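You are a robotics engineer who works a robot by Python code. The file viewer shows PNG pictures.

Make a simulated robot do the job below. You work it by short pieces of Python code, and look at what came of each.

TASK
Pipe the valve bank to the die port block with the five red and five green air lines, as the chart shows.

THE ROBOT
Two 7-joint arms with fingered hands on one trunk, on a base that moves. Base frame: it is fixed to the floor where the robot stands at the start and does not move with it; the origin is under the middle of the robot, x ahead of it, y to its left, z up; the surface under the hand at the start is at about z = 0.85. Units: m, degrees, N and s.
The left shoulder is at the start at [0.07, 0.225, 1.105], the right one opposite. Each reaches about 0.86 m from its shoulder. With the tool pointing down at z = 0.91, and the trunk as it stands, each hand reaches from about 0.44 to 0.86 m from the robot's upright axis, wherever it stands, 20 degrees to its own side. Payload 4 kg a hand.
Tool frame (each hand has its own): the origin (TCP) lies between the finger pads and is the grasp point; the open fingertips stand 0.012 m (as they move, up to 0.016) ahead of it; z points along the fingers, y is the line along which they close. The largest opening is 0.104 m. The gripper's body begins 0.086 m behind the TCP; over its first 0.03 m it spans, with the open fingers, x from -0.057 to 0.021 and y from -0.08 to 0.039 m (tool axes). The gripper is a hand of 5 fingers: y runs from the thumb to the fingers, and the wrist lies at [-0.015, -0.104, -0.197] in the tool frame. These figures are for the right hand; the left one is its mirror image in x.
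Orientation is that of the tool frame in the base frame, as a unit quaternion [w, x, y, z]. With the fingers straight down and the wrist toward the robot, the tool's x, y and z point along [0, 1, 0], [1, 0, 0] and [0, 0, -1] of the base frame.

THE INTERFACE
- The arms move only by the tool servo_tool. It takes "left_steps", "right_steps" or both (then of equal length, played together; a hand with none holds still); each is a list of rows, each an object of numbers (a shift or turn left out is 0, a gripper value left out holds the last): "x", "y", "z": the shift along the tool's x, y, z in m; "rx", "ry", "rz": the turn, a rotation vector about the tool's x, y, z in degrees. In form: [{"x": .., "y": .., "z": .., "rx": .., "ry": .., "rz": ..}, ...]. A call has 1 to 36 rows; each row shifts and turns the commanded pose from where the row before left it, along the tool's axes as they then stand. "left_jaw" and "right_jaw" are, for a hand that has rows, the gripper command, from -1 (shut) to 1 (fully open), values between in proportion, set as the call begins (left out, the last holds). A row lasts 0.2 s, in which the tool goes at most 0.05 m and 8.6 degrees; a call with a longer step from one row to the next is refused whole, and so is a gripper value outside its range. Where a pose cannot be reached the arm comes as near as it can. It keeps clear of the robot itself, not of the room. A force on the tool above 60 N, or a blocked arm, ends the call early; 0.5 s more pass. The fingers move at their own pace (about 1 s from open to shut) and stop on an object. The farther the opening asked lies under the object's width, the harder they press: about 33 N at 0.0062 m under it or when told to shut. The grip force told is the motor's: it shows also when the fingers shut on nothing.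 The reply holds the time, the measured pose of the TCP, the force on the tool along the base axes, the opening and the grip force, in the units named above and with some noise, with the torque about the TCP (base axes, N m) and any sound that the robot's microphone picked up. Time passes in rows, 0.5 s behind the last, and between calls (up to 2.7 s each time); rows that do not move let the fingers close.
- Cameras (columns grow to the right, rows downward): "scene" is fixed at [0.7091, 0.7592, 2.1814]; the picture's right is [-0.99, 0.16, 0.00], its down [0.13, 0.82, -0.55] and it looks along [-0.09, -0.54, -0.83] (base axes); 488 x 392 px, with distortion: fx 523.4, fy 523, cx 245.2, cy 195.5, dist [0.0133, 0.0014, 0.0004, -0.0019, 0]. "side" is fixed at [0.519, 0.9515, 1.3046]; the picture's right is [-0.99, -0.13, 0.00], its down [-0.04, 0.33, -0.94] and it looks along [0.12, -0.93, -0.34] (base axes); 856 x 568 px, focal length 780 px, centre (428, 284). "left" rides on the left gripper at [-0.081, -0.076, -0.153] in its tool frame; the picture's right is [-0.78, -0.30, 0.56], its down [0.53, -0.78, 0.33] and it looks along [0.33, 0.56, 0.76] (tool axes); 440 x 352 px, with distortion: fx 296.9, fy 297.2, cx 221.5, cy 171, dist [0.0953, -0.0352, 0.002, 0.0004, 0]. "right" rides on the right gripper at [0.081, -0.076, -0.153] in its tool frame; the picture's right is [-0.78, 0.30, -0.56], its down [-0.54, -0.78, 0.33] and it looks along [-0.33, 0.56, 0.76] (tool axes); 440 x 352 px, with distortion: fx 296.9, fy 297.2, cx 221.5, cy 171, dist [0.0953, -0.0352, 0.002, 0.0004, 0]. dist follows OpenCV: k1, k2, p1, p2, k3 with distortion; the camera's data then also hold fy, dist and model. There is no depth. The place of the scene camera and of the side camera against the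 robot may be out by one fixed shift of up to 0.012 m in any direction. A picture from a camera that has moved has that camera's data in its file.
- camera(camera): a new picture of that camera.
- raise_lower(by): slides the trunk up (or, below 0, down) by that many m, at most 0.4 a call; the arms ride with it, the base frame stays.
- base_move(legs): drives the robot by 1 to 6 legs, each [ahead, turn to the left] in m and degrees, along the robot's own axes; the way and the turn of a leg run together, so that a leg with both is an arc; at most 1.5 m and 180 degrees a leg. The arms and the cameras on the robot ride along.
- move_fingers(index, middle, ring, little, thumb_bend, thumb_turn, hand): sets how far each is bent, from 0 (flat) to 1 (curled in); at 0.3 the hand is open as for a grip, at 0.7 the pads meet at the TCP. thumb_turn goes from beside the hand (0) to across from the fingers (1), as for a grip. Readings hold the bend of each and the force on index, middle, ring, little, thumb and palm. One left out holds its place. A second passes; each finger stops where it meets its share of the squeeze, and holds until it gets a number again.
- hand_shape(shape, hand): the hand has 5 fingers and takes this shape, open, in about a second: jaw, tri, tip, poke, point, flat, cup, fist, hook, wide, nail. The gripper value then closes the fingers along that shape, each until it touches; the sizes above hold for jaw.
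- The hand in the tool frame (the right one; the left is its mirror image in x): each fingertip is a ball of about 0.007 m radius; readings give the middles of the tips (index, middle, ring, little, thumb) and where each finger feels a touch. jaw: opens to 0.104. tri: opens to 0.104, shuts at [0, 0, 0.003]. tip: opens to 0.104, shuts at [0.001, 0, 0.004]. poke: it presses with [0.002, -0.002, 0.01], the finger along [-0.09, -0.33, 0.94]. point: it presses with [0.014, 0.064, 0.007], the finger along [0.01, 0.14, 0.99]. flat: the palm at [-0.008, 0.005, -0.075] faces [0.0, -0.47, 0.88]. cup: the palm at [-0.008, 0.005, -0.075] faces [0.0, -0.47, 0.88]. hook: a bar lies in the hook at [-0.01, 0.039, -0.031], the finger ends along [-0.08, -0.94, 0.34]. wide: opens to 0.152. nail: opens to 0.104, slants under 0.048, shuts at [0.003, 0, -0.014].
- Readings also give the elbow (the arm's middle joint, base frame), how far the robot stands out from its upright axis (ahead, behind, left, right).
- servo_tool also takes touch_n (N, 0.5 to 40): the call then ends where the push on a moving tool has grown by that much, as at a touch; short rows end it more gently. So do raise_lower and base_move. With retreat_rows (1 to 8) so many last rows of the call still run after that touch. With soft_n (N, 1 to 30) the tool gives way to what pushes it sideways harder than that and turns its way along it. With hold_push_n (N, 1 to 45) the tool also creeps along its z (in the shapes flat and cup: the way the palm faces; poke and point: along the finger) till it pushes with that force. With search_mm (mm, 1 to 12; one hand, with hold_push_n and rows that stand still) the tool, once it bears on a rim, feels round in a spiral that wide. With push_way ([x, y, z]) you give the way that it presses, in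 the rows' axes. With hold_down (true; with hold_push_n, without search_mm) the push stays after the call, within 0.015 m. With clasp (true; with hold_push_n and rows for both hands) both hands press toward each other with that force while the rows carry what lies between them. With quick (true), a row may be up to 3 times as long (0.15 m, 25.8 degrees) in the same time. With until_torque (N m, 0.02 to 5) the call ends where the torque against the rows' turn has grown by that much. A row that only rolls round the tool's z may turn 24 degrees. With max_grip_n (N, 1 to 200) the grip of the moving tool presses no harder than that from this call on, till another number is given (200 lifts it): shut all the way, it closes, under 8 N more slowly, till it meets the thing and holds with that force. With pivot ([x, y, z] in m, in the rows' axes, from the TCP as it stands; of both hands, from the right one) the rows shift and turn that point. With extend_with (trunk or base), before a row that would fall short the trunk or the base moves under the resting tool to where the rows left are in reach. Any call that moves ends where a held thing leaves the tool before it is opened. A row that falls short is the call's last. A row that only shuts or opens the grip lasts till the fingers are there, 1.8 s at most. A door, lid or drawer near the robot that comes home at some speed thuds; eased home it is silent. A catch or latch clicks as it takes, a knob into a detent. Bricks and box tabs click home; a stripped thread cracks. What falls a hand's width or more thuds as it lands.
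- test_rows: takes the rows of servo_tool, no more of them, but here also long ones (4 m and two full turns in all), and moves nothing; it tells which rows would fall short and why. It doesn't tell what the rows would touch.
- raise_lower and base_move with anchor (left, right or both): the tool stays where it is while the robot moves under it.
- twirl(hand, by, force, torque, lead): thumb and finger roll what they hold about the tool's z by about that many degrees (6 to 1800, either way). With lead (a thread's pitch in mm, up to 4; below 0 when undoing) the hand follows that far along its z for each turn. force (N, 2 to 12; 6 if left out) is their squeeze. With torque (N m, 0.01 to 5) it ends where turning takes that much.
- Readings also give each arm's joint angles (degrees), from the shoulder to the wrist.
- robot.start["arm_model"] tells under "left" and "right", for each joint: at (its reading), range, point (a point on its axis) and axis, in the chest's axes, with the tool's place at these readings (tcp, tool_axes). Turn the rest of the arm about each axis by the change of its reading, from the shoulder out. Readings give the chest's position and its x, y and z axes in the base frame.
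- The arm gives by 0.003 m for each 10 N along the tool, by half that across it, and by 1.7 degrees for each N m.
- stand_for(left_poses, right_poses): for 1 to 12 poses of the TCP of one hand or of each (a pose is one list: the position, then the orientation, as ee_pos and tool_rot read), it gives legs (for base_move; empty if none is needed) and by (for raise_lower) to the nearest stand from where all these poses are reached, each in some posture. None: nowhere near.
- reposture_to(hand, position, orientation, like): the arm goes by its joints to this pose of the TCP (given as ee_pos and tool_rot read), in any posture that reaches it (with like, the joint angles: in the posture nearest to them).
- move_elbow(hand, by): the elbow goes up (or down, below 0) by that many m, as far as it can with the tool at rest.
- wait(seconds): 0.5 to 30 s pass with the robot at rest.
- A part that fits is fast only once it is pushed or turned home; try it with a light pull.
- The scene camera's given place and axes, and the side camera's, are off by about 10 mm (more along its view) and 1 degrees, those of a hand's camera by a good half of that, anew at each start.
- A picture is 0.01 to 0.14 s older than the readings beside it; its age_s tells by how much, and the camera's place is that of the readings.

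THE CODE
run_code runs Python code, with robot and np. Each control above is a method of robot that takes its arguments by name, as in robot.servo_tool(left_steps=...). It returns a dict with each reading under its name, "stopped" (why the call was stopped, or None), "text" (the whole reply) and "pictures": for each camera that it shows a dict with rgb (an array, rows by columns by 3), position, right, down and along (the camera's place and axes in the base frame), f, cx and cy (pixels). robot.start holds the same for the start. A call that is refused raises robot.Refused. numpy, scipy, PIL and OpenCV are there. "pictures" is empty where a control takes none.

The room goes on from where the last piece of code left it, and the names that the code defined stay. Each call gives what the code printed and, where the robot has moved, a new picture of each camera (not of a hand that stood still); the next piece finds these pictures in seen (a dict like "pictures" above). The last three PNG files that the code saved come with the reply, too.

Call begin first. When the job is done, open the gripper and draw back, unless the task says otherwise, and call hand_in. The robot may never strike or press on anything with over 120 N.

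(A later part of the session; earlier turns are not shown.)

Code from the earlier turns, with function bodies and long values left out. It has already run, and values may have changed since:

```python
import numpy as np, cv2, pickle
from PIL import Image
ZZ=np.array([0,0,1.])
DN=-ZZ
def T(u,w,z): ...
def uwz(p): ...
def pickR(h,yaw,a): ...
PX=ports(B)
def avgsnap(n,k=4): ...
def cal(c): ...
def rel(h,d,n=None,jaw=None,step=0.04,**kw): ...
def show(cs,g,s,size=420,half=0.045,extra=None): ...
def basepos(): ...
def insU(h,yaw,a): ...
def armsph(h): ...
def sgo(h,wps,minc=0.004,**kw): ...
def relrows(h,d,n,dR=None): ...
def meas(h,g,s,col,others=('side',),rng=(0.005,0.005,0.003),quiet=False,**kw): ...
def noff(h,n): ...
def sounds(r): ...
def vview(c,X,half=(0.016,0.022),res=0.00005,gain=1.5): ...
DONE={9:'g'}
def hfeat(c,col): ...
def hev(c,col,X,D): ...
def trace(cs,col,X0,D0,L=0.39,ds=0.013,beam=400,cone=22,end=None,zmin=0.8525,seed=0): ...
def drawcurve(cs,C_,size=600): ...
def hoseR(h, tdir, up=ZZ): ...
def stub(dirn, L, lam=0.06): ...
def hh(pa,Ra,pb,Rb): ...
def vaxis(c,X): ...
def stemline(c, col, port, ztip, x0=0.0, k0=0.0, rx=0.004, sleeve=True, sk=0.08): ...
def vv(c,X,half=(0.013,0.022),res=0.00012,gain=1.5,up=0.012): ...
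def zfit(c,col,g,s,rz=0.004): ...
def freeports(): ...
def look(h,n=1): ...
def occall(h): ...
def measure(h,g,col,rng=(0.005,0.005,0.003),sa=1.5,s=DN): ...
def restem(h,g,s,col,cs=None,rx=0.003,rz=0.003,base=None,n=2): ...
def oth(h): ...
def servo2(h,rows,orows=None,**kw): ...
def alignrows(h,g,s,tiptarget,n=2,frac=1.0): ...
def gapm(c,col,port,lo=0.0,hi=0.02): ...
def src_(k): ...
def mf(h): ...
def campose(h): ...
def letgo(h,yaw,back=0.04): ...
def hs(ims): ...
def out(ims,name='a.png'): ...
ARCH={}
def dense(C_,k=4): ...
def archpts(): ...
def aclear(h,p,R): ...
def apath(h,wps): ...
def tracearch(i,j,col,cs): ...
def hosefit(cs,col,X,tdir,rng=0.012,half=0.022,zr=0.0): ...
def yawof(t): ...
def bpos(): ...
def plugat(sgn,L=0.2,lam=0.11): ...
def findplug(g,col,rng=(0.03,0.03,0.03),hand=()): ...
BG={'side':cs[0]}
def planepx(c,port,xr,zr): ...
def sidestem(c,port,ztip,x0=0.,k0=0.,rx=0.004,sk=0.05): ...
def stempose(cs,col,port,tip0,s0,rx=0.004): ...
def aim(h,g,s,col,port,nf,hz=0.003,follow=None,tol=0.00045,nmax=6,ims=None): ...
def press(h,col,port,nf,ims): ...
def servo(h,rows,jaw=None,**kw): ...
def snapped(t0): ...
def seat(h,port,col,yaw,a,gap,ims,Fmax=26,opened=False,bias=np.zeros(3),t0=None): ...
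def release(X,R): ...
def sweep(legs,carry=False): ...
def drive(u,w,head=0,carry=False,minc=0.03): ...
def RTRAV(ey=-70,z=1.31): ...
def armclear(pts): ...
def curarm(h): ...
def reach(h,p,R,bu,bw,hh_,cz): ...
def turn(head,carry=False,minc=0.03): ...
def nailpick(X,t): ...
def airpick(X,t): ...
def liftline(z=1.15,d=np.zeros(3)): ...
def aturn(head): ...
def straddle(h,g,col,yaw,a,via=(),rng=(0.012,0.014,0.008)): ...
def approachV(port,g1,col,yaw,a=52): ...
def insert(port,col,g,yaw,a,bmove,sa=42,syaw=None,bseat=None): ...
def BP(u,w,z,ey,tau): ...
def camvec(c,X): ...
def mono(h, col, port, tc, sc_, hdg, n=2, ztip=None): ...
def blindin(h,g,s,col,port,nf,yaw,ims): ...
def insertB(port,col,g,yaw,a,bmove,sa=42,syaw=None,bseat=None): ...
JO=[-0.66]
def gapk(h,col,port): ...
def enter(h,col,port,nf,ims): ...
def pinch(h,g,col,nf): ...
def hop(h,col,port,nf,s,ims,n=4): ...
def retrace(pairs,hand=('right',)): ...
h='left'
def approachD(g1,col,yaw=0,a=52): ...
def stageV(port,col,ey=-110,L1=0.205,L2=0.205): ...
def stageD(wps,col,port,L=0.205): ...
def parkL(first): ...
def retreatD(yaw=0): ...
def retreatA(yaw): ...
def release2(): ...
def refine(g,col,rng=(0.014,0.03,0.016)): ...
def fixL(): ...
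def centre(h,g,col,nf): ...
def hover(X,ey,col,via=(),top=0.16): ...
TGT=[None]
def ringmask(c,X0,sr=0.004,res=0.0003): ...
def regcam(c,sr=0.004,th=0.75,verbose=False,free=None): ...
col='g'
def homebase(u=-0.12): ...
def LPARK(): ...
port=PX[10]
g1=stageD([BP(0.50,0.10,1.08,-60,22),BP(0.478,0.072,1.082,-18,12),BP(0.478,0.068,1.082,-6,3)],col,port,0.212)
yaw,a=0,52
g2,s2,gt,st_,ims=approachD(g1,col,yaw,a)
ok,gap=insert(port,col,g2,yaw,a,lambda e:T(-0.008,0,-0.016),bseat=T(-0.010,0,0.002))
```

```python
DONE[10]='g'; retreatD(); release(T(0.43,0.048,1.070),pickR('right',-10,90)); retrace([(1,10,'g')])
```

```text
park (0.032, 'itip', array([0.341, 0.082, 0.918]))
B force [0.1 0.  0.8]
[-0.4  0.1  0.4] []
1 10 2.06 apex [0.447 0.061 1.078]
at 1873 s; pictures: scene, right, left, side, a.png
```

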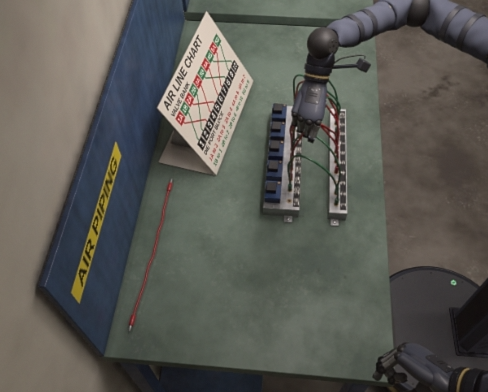

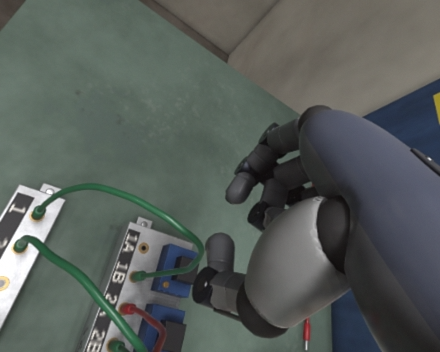

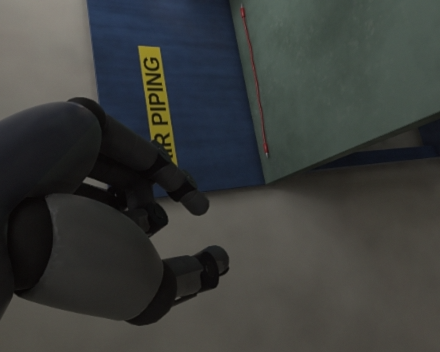

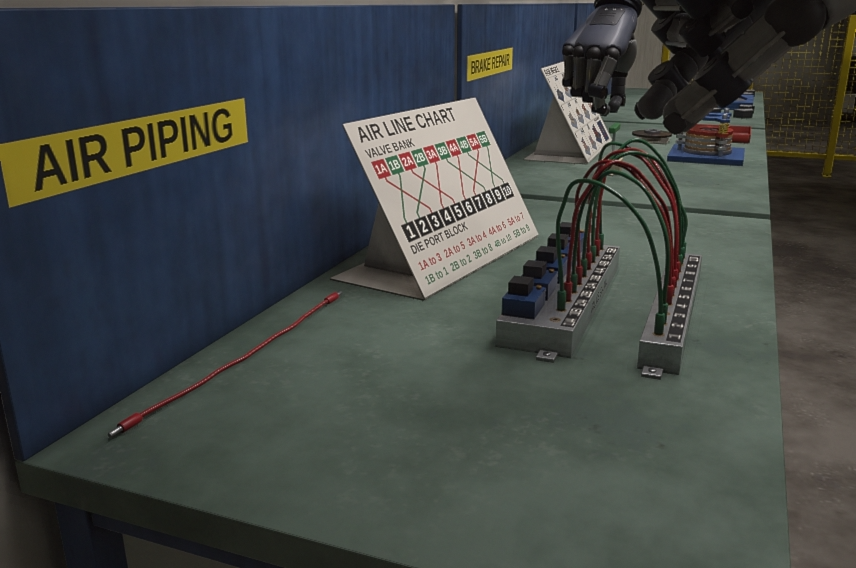

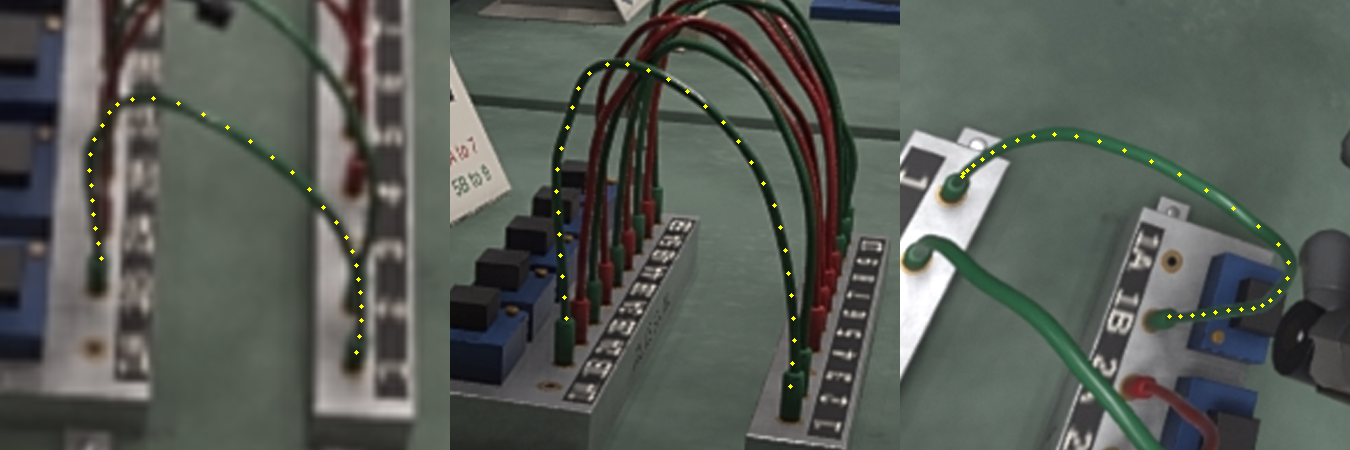

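```python
sgo('right',[RTRAV(-60,1.25)]); drive(-0.035,0.20,72)
r=robot.raise_lower(by=-0.04)
print(r['text'][:1500])
```

```text
sweep (0.167, 'arch')
base [[0.0, 0.32], [0.08, 0.0], [0.0, 70.36]] (array([-0.0363,  0.2043]), 72.22119809759259) None []
time_s: 1880.3
left_ee_pos: [-0.1495, 0.8134, 1.2089]
left_tool_rot: [-0.223, 0.708, 0.618, 0.257]
left_ft_force: [0.8, -0.3, -0.6]
left_torque: [0.01, 0.0, 0.0]
left_grip_width: 0.0218
left_finger_force: 0.0
left_shape: tip
left_bend: [0.61, 0.93, 0.95, 0.96, 0.62, 1.0]
left_finger forces: [0.0, 0.1, 0.0, 0.0, 0.0, 0.0]
left_fingertips: [[0.0006, 0.0178, 0.0034], [0.0085, -0.0036, -0.0473], [0.0246, -0.0071, -0.0548], [0.0367, -0.0092, -0.0623], [0.0005, -0.019, 0.0028]]
left_joint angles: [121.4, 108.5, -100.7, 118.4, 104.3, -61.0, -70.0]
left_elbow: [-0.4506, 0.4911, 1.2561]
right_ee_pos: [0.3648, 0.6487, 1.1967]
right_tool_rot: [0.001, 0.027, 1.0, 0.0]
right_ft_force: [-0.4, -0.5, -0.3]
right_torque: [0.01, 0.02, 0.02]
right_grip_width: 0.0206
right_finger_force: 0.1
right_shape: nail
right_bend: [0.72, 0.93, 0.95, 0.96, 0.5, 1.0]
right_finger forces: [0.1, 0.1, 0.1, 0.0, 0.0, 0.0]
right_fingertips: [[0.0028, 0.0175, -0.0137], [-0.0089, -0.0031, -0.0477], [-0.0251, -0.0074, -0.0551], [-0.0363, -0.0076, -0.0618], [0.0013, -0.0174, -0.0151]]
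right_joint angles: [97.6, 36.7, -83.8, 104.0, 74.4, -70.6, 42.2]
right_elbow: [0.5422, 0.2858, 1.3431]
trunk travel left (down, up): [-0.796, 0.144]
robot x, y, heading: [0.0139, 0.207, 58.3]
stands out: [0.615, 0.27, 0.602, 0.473]
chest position: [0.0153, 0.2055, 1.3038]
chest axes: [[0.5229, 0.8524, 0.0003], [-0.8524, 0.5229, 0.0001], [-0.0001, -0.0003, 1.0]]
at 1880 s; pictures: scene, right, left, side
```

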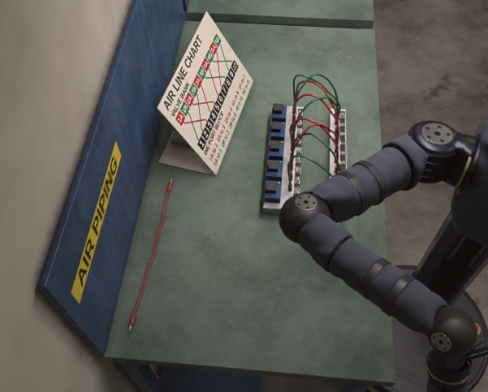

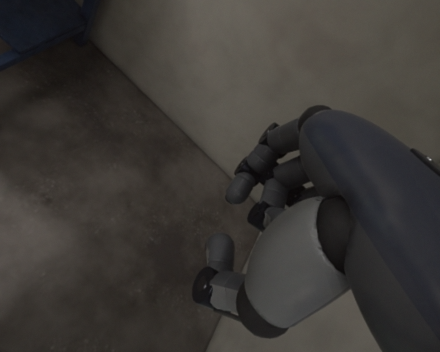

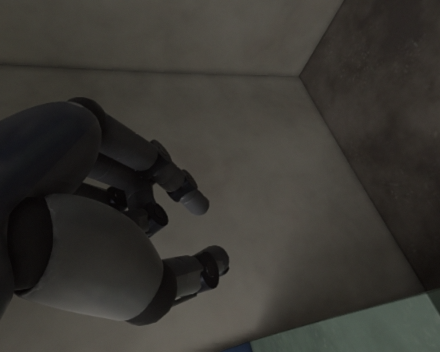

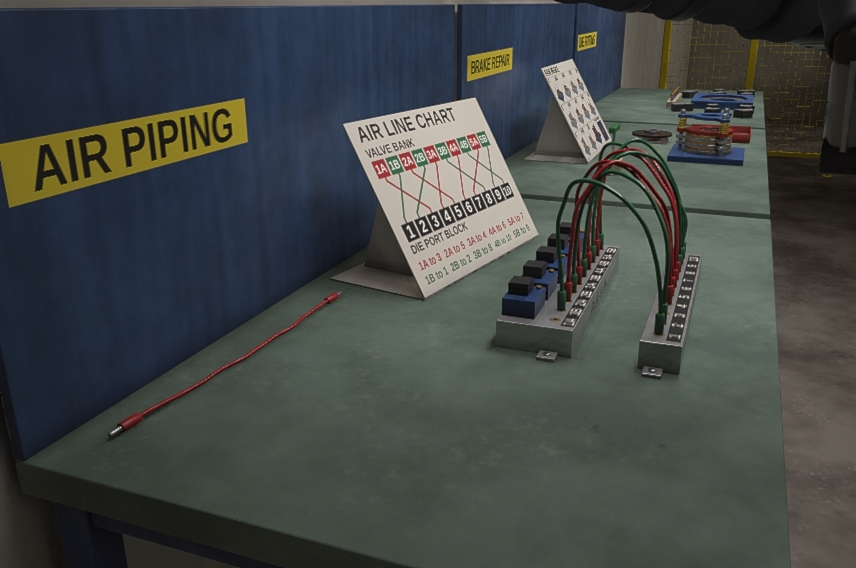

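```python
R=pickR('right',-93,90)
print(R)
for nm,p in dict(cam=[0.081,-0.076,-0.153],wrist=[-0.015,-0.104,-0.197],a=[-0.058,-0.068,-0.129],b=[0.024,0.065,0.01],c=[-0.058,0.065,-0.05]).items():
    print(nm, np.round(uwz(T(0.845,0.25,0.868)+R@np.array(p)),3))
```

```text
[[ 0.2911  0.9567 -0.    ]
 [ 0.9567 -0.2911 -0.    ]
 [-0.      0.     -1.    ]]
cam [0.773 0.335 1.021]
wrist [0.74  0.24  1.065]
a [0.774 0.196 0.997]
b [0.911 0.271 0.858]
c [0.907 0.189 0.918]
at 1880 s; pictures: none, as the robot has not moved
```

```python
X3,t3=hover(T(0.845,0.25,0.853),-93,'r',via=[(T(0.52,0.42,1.18),pickR('right',-40,90)),(T(0.68,0.30,1.10),pickR('right',-80,90))],top=0.13)
```

```text
(0.269, 'wrist', array([0.459, 0.057, 1.076]))
arm clearance 0.157
both [0.848  0.2498 0.8525] -89.0 0.93 | flat [0.8477 0.2499 0.853 ] -91.0 0.8
at 1888 s; pictures: scene, right, side, e.png
```

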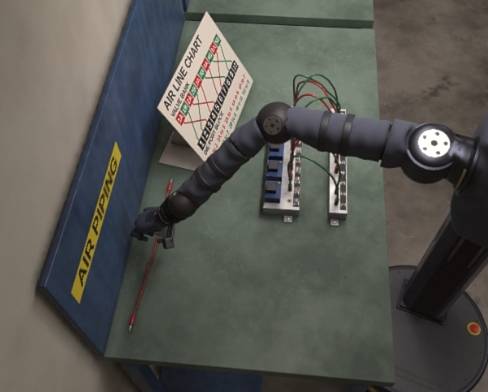

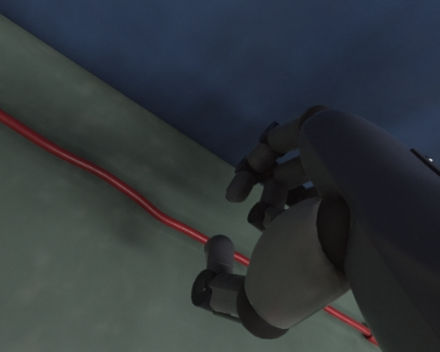

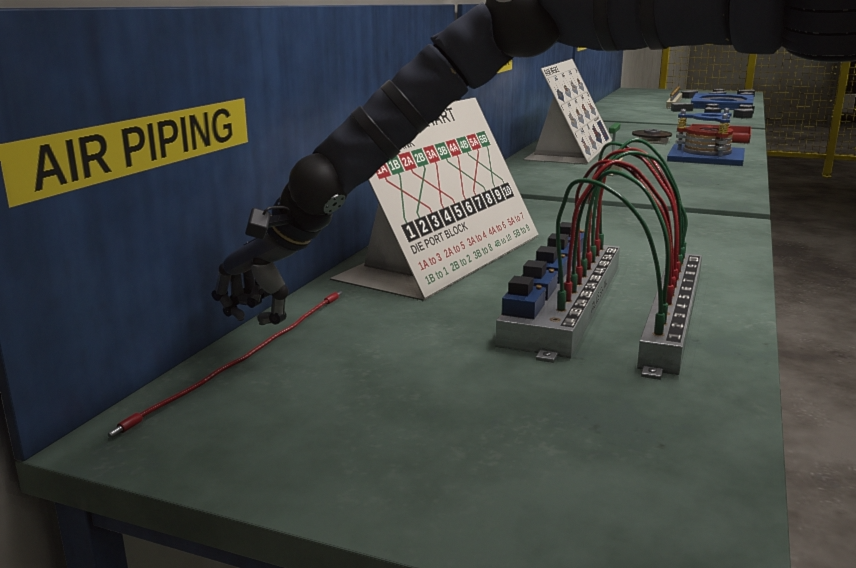

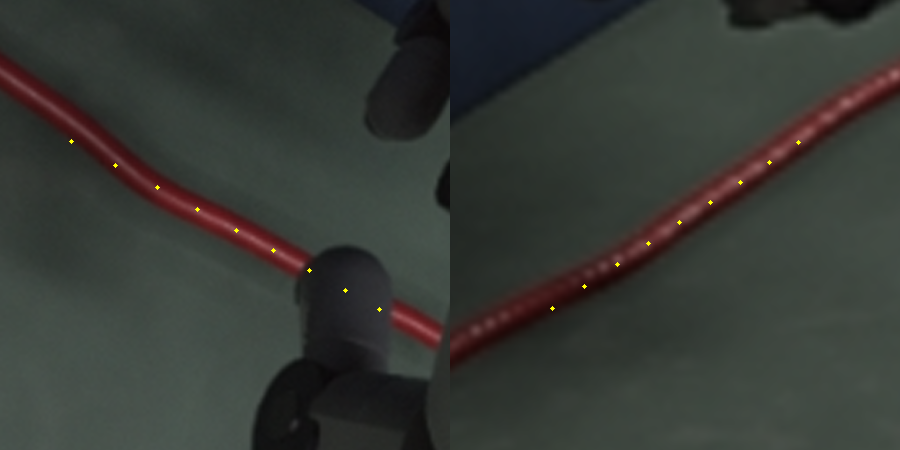

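```python
nailpick(X3,t3)
r=rel('right',T(0,0,0.06),n=8)
print(r['right_grip_width'],r['right_finger forces'],r['right_ft_force'],r['stopped'])
```

```text
STOPPED: stopped in row 6 (right hand): the force on the tool changed by as much as was asked; the comma
down [0.8461 0.2509 0.8575] [ 0.16 -0.37  2.71]
0.0 [ 0.18  0.09 -0.11] []
0.0 [0.0, 0.0, 0.1, 0.0, 0.0, 0.0] [1.1, -0.3, 1.0] None
at 1901 s; pictures: scene, right, side, a.png
```

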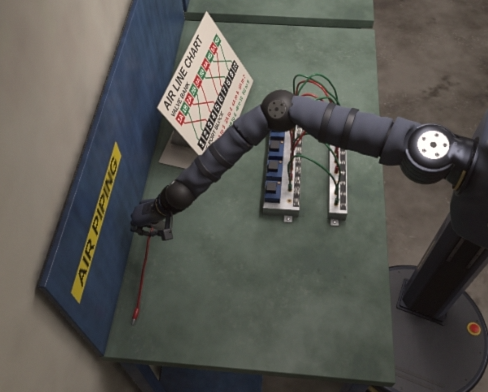

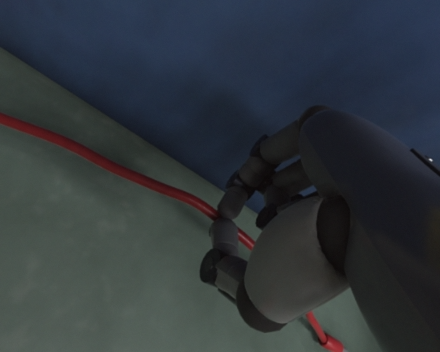

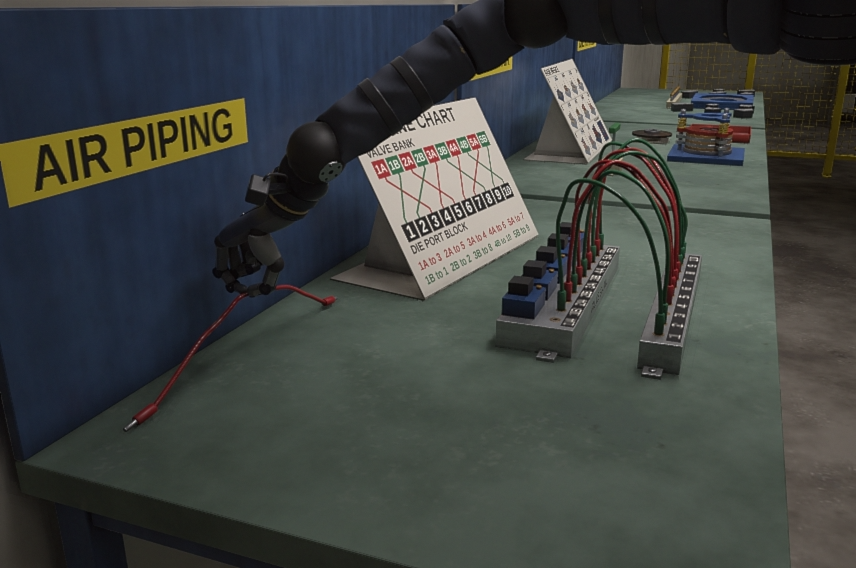

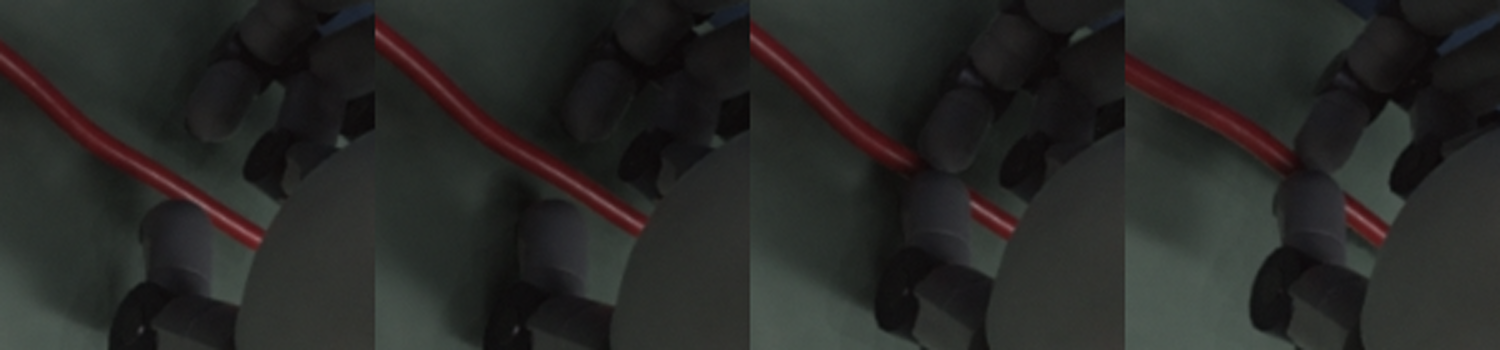

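```python
sgo('right',[BP(0.77,0.27,1.07,-91,0),BP(0.68,0.31,1.13,-85,0),BP(0.58,0.32,1.16,-75,3)],step=0.013,astep=3)
```

```text
at 1908 s; pictures: scene, right, side
```

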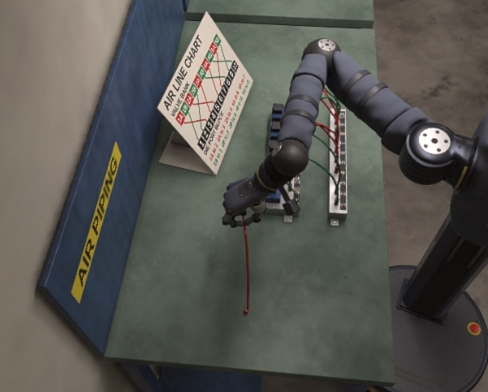

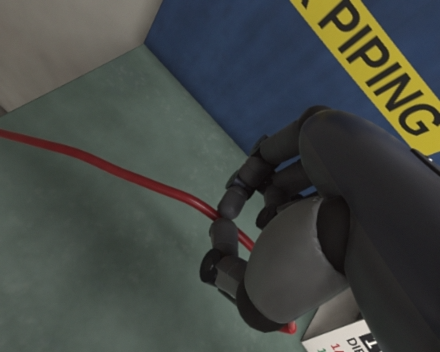

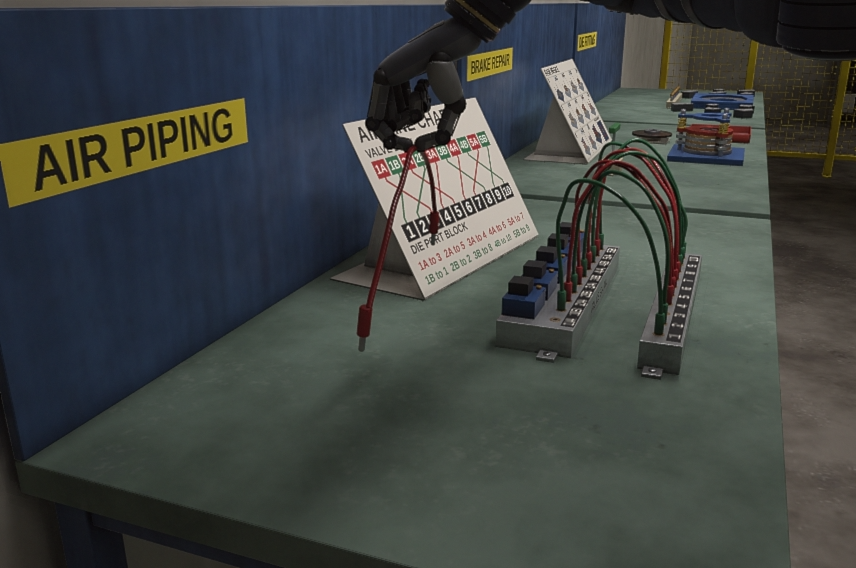

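```python
homebase(); sgo('left',[LPARK()])
```

```text
aturn (array([-0.0303,  0.2046]), 0.5211980975925936) None [] [0.5798 0.3231 1.1584] 0.151
(array([-0.1254,  0.2024]), 0.7211980975925947) None []
None 1.3441 [0.5789 0.3232 1.158 ]
at 1926 s; pictures: scene, right, left, side
```

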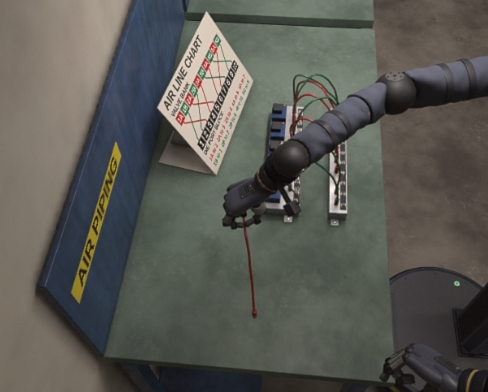

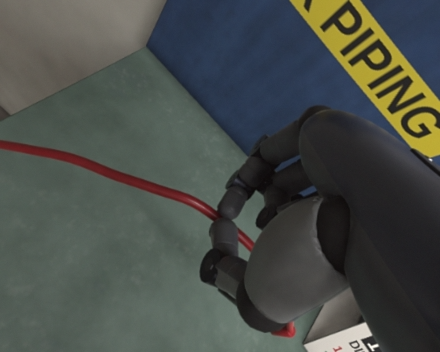

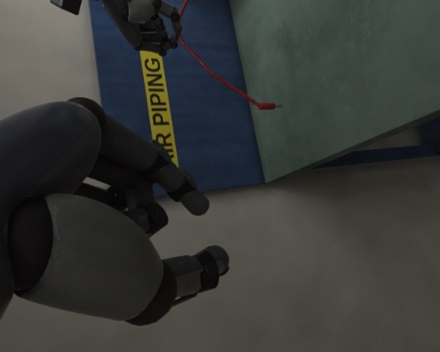

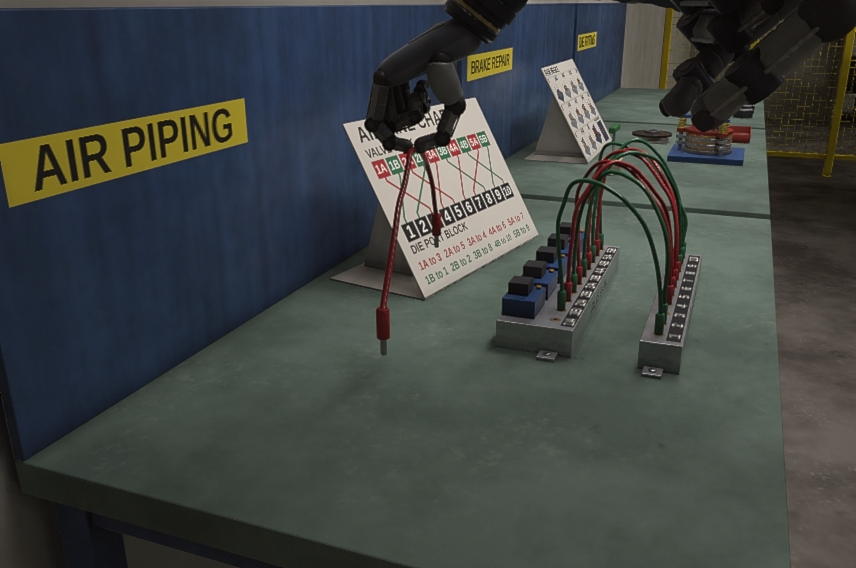

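```python
port=PX[0]; col='r'; h='left'; TGT[0]=0
print(uwz(port))
g1,s1=stageV(port,col)
g1,im=refine(g1 if s1>0.8 else T(0.468,0.0817+0.052,0.995),col); out([im],'e.png')
```

```text
[0.4761 0.0817 0.8903]
(0.155, 'lpip', array([0.459, 0.057, 1.076]))
1 [0.5762 0.4147 1.0632] [0.5897 0.4177 1.0737] 1.28 [ 0.0732  0.1674 -0.0812] chord 0.195
-1 [0.4769 0.1416 0.9776] [0.4644 0.1326 0.9926] 0.73 [-0.052  -0.1178 -0.1623] chord 0.196
refined [0.465  0.1287 0.991 ] 1.03 [-0.0515 -0.1217 -0.1639]
at 1933 s; pictures: scene, right, side, d.png, e.png
```

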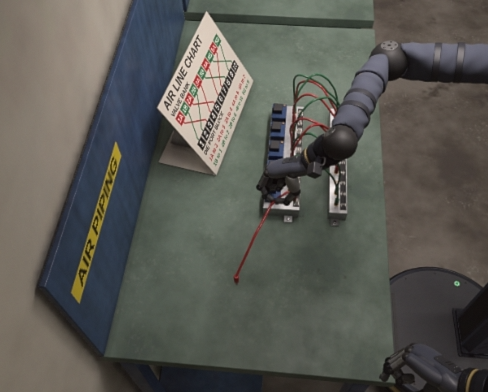

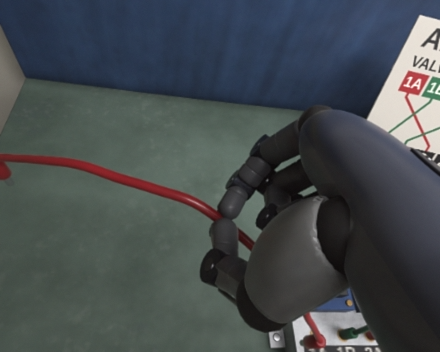

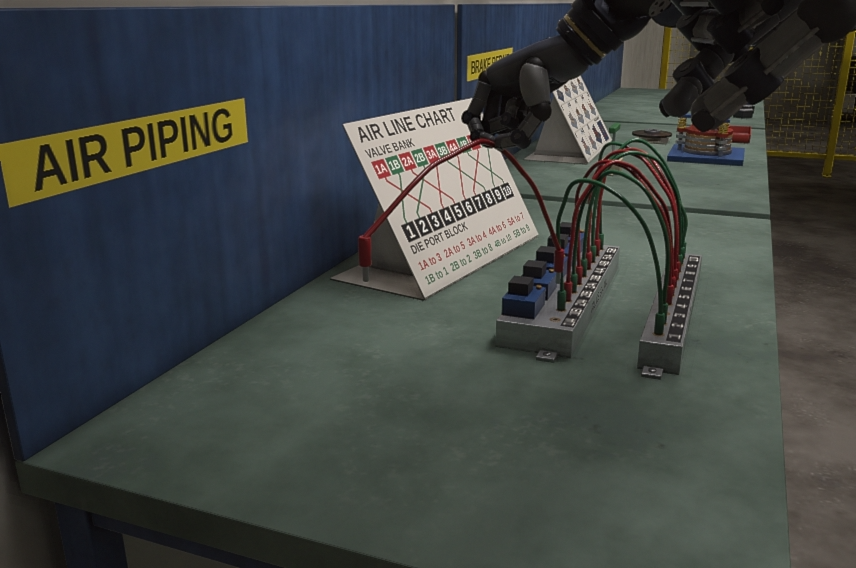

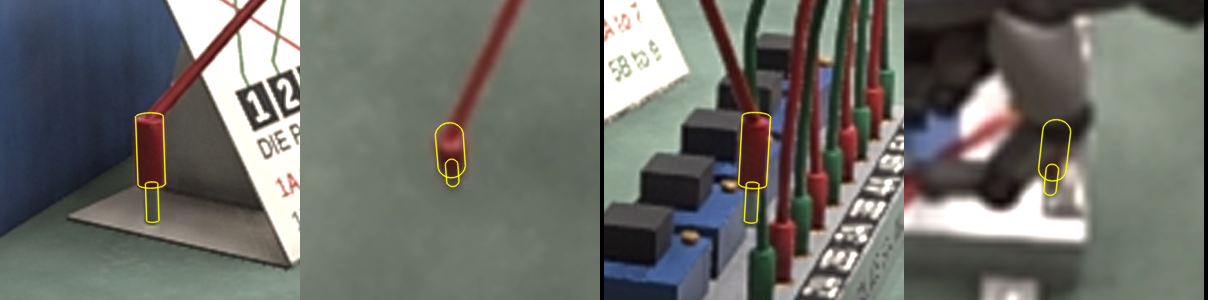

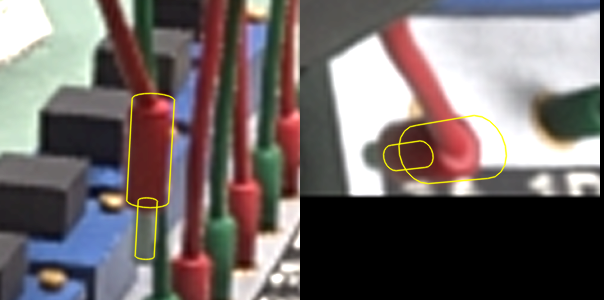

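```python
g1=T(0.4645,0.1345,0.992)
yaw,a=-22,51
g2,s2,gt,st_,ims=approachV(port,g1,col,yaw,a)
print(uwz(g2),s2,gt,st_)
```

```text
arch clearance (0.018, 'rpip', array([0.484, 0.044, 0.981]))
  t 1942.7 sleeve [0.4746 0.0897 0.9388] [ 0.0278 -0.049 ] tool [0.0155 0.0191 0.037 ] 0.43 [127, 51] 1.07
  restem [0.4759 0.0886 0.939 ] [(0.65, -0.02, 3.184), (1.2, -0.01, 0.043)]
  t 1945.3 sleeve [0.4757 0.0895 0.9389] [-0.0531  0.0712] n,y,s: -0.0000 -0.0009 0.0012 [(0.6, -0.01, 3.878), (-0.2, 0.06, 0.047)]
[0.4757 0.0895 0.9389] [-0. -0. -1.] [-0.0014 -0.0006  0.0038] [-0.779  -0.0003  0.6269]
at 1945 s; pictures: scene, right, left, side
```

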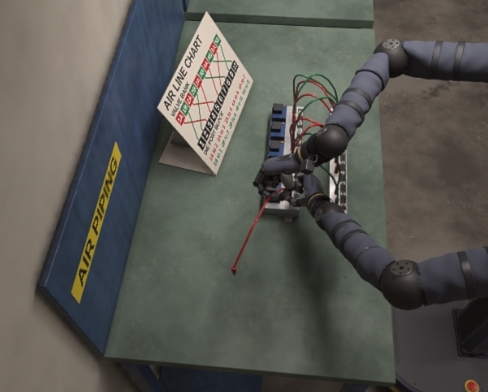

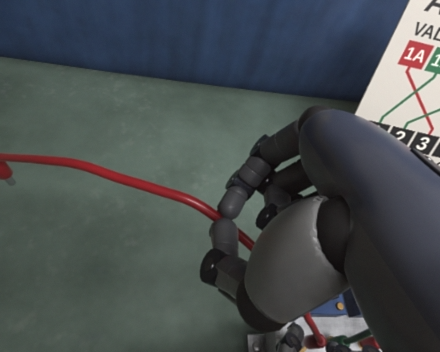

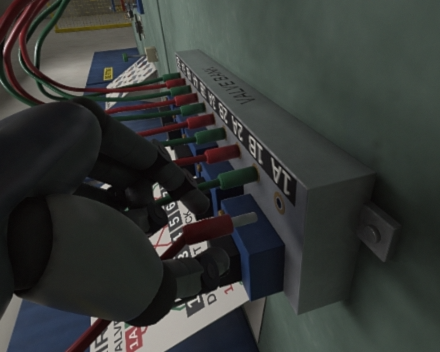

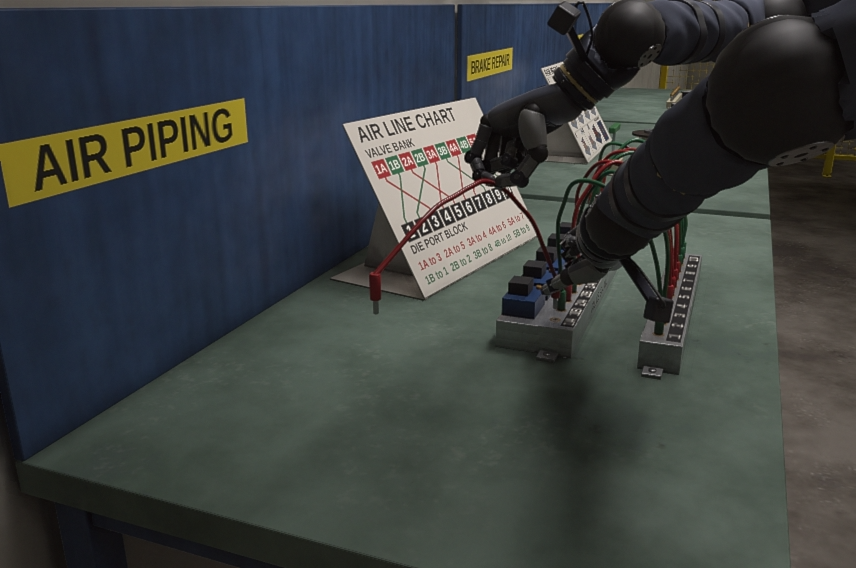

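```python
ok,gap=insert(port,col,g2,yaw,a,lambda e:e+T(-0.002,-0.012,-0.006),syaw=-26)
print(ok,gap)
```

```text
pinched t 1947.7 [4.8, 0.0, 0.0, 0.0, 4.9, 0.0] 0.0075 noff -0.0003 [0.4759 0.0894 0.9392] [0.034  0.0324] [(1.5, -0.05, 2.314), (1.4, -0.04, 0.061)] goff -0.0007
  t 1948.8 tip [-0.19 -2.02  3.09] s [0.036 0.055] noff 0.0011 [(-1.55, -0.06, 2.519), (-0.6, -0.05, 0.029)]
  t 1950.8 tip [-1.06 -0.12  1.54] s [-0.048  0.06 ] noff 0.0007 [(-0.85, -0.01, 2.51), (-1.06, 0.05, 0.029)]
  t 1952.3 tip [0.43 0.77 1.94] s [-0.004  0.057] noff 0.0006 [(0.84, -0.04, 2.304), (0.58, -0.0, 0.03)]
  t 1953.5 tip [-0.15  3.06  1.4 ] s [0.002 0.034] noff -0.0 [(1.95, -0.02, 2.305), (0.47, -0.01, 0.027)]
  clear (0.0282, 'vb', 'ipip') (0.02, 'rpip', array([0.483, 0.044, 0.965]))
STOPPED: stopped in row 7 (left hand): the force on the tool changed by as much as was asked; the comman
  enter t 1955.5 gap 0.0107 est 0.0110 [ 0.5 -0.5  0.1] 0.001
  press 1957.1 gap 0.0088 [-0.25 -0.26  3.47] [12.8, 0.0, 0.0, 0.1, 12.0, 0.0] 0.0014 []
  press 1957.7 gap 0.0075 [-0.29  0.05  3.8 ] [12.5, 0.0, 0.0, 0.0, 12.0, 0.0] 0.0016 []
  press 1958.4 gap 0.0065 [-0.22 -0.49  6.61] [12.5, 0.0, 0.0, 0.1, 11.3, 0.1] 0.0014 []
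  shoulder err [-0.4  0.3  0.4] shut [1.8, 0.0, 0.1, 0.1, 1.0, 0.1] 0.0001 [0.43 0.67 1.21] noff -0.0004
   1965.9 [-0.  -0.1 38.4] gap 0.0066 [0.9 1.1 8.8] [2.9, 0.0, 0.0, 0.0, 2.6, 0.0] 0.0002 []
   1967.0 [ 0.6 -0.4 36.1] gap 0.0050 [ 0.9  1.6 12.8] [3.7, 0.0, 0.1, 0.0, 3.3, 0.0] 0.0 []
   1967.9 [ 0.6  1.  33. ] gap 0.0013 [ 1.2  2.1 13.4] [4.1, 0.0, 0.1, 0.1, 2.4, 0.0] 0.0003 ['heard: snap']
  seat True gap -0.0000
True -2.6951821058928196e-05
at 1971 s; pictures: scene, right, left, side, b.png, a.png
```

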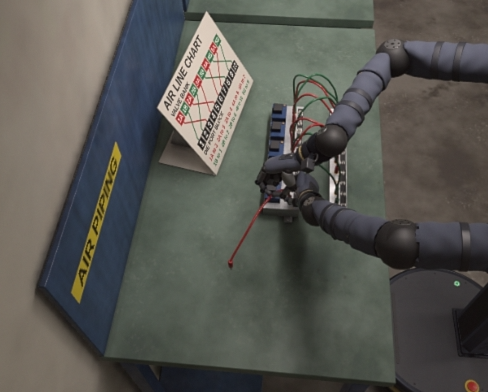

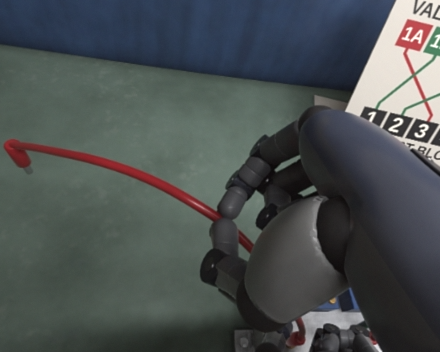

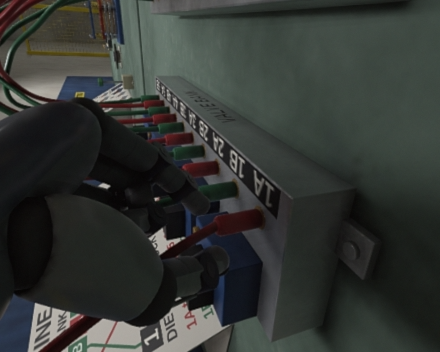

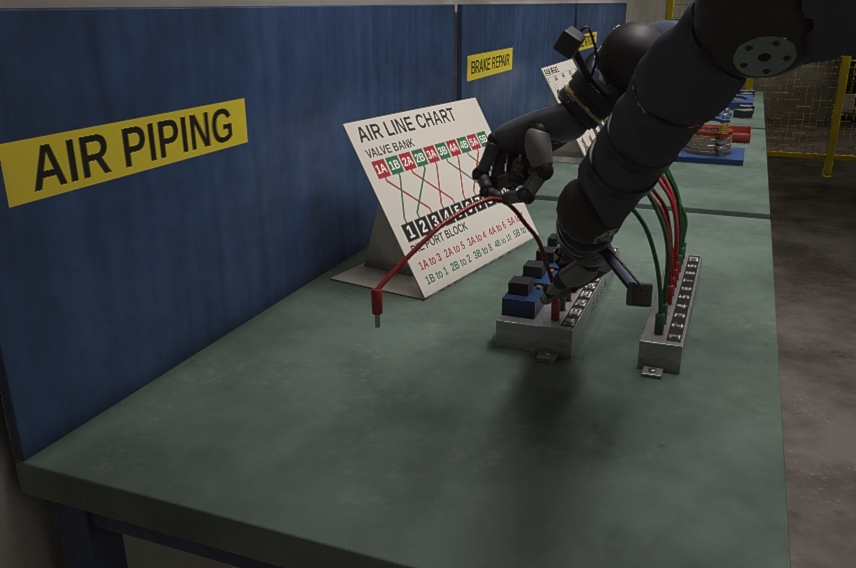

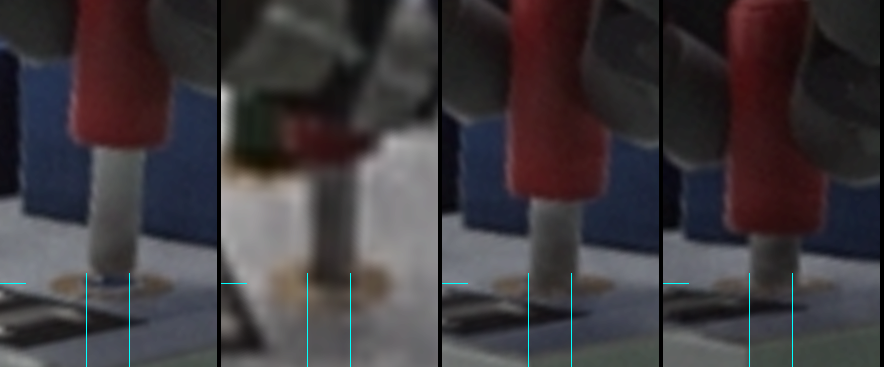

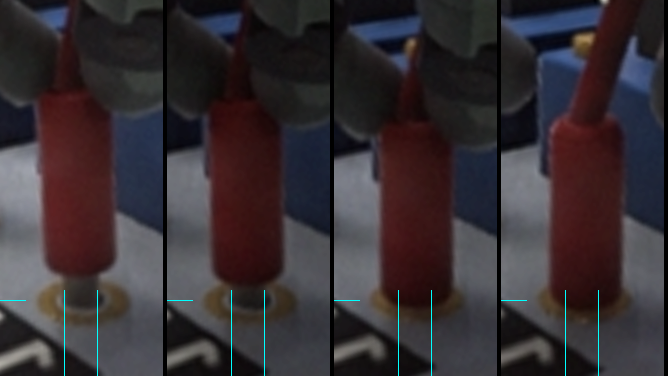

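```python
DONE[0]='r'; retreatA(-26); BG['side']=cal(avgsnap('side',4))
port=PX[12]; print(uwz(port), uwz(bpos()))
g1=stageD([BP(0.478,0.116,1.10,-45,25),BP(0.452,0.076,1.104,-5,25),BP(0.443,0.051,1.102,22,20)],col,port)
```

```text
park (0.021, 'imcp', array([0.353, 0.086, 0.992]))
[0.3413 0.0058 0.8903] [0.5253 0.1856 1.078 ]
(-0.003, 'ttip', array([0.447, 0.061, 1.078]))
B [0.4416 0.0499 1.103 ] [-0.2   0.05 -0.41] [ 0.2774 -0.0158  1.0099] [0.2574 0.0117 1.0334] 1.1 rel port [-0.0839  0.0059  0.143 ] chord 0.196
at 1991 s; pictures: scene, right, left, side, d.png
```

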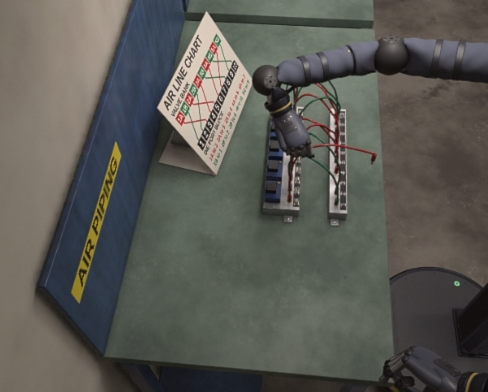

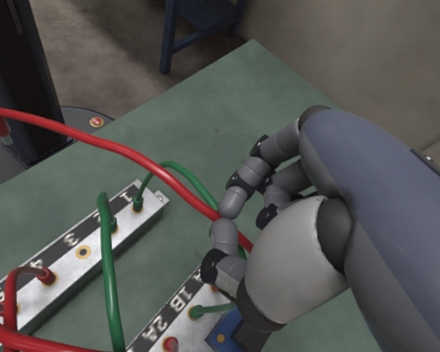

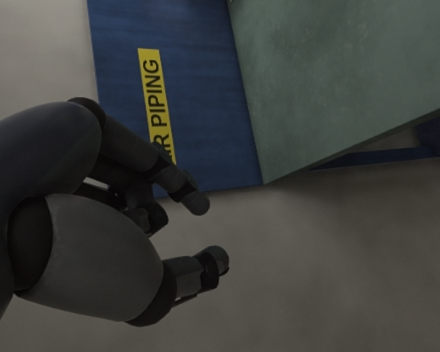

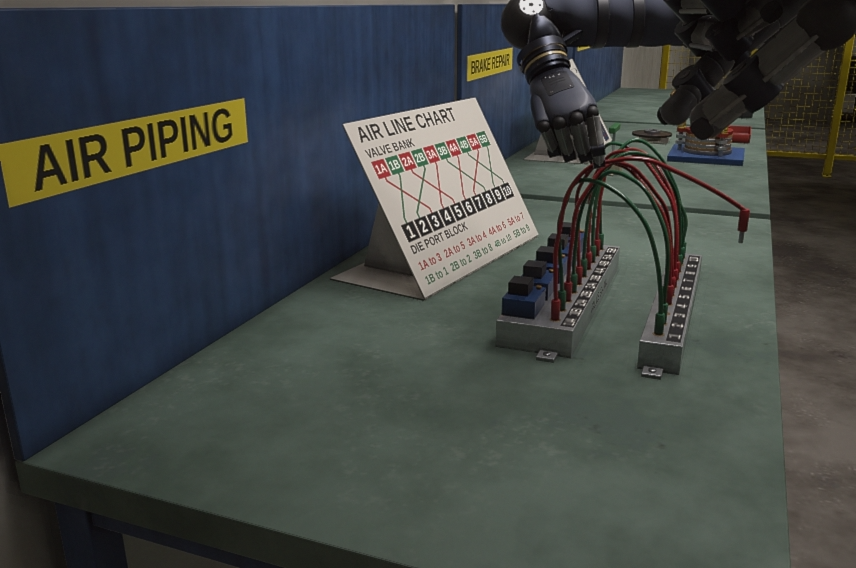

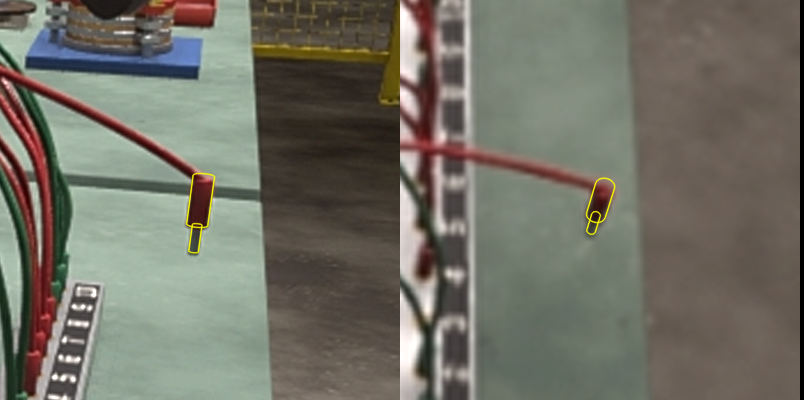

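```python
g1=stageD([BP(0.447,0.043,1.096,21,-12)],col,port)
```

```text
(-0.007, 'itip', array([0.447, 0.061, 1.078]))
B [0.4477 0.0419 1.0956] [-0.25 -0.05  0.07] [ 0.3168 -0.0091  0.9409] [ 0.3383 -0.0371  0.9079] 0.69 rel port [-0.003  -0.0429  0.0176] chord 0.220
at 1996 s; pictures: scene, right, side, d.png
```

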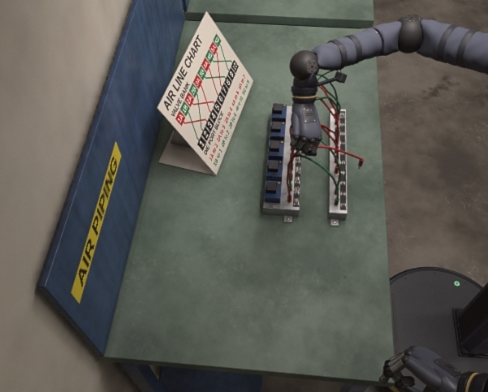

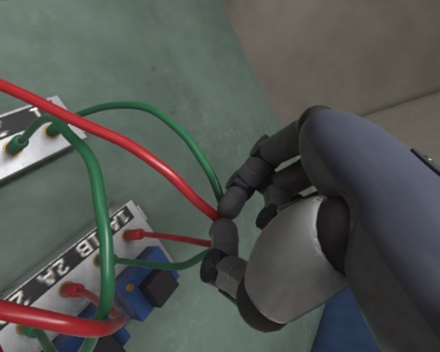

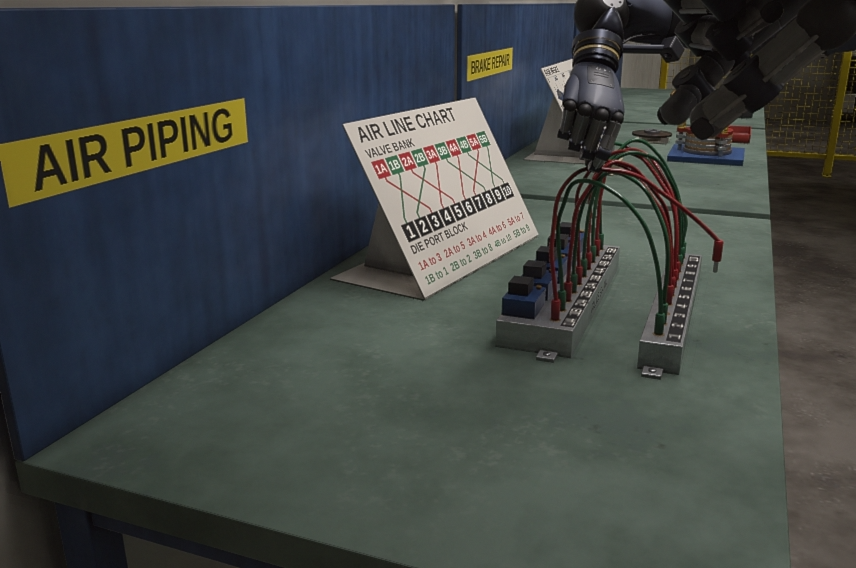

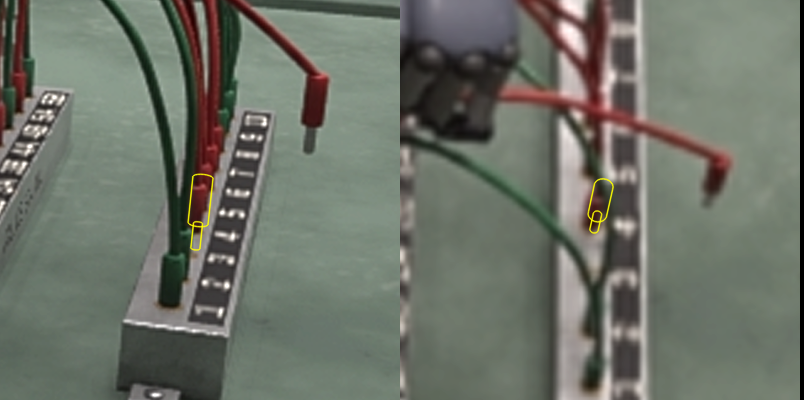

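```python
g1,s1,cs=findplug(T(0.285,0.005,0.99),col,(0.02,0.04,0.02));print(uwz(g1),round(s1,2),uwz(g1-port),'chord %.3f'%np.linalg.norm(g1+ZZ*0.014-bpos()))
out([show(cs,g1,DN,400,0.12)],'d.png')
im=Image.fromarray(cs[0]['rgb'].astype(np.uint8)).crop((520,110,760,350)).resize((960,960),Image.BICUBIC); im.save('e.png')
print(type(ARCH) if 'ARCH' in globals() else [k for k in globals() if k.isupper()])
```

```text
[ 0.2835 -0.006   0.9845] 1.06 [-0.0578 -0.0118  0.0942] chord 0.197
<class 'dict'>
at 1996 s; pictures: d.png, e.png
```

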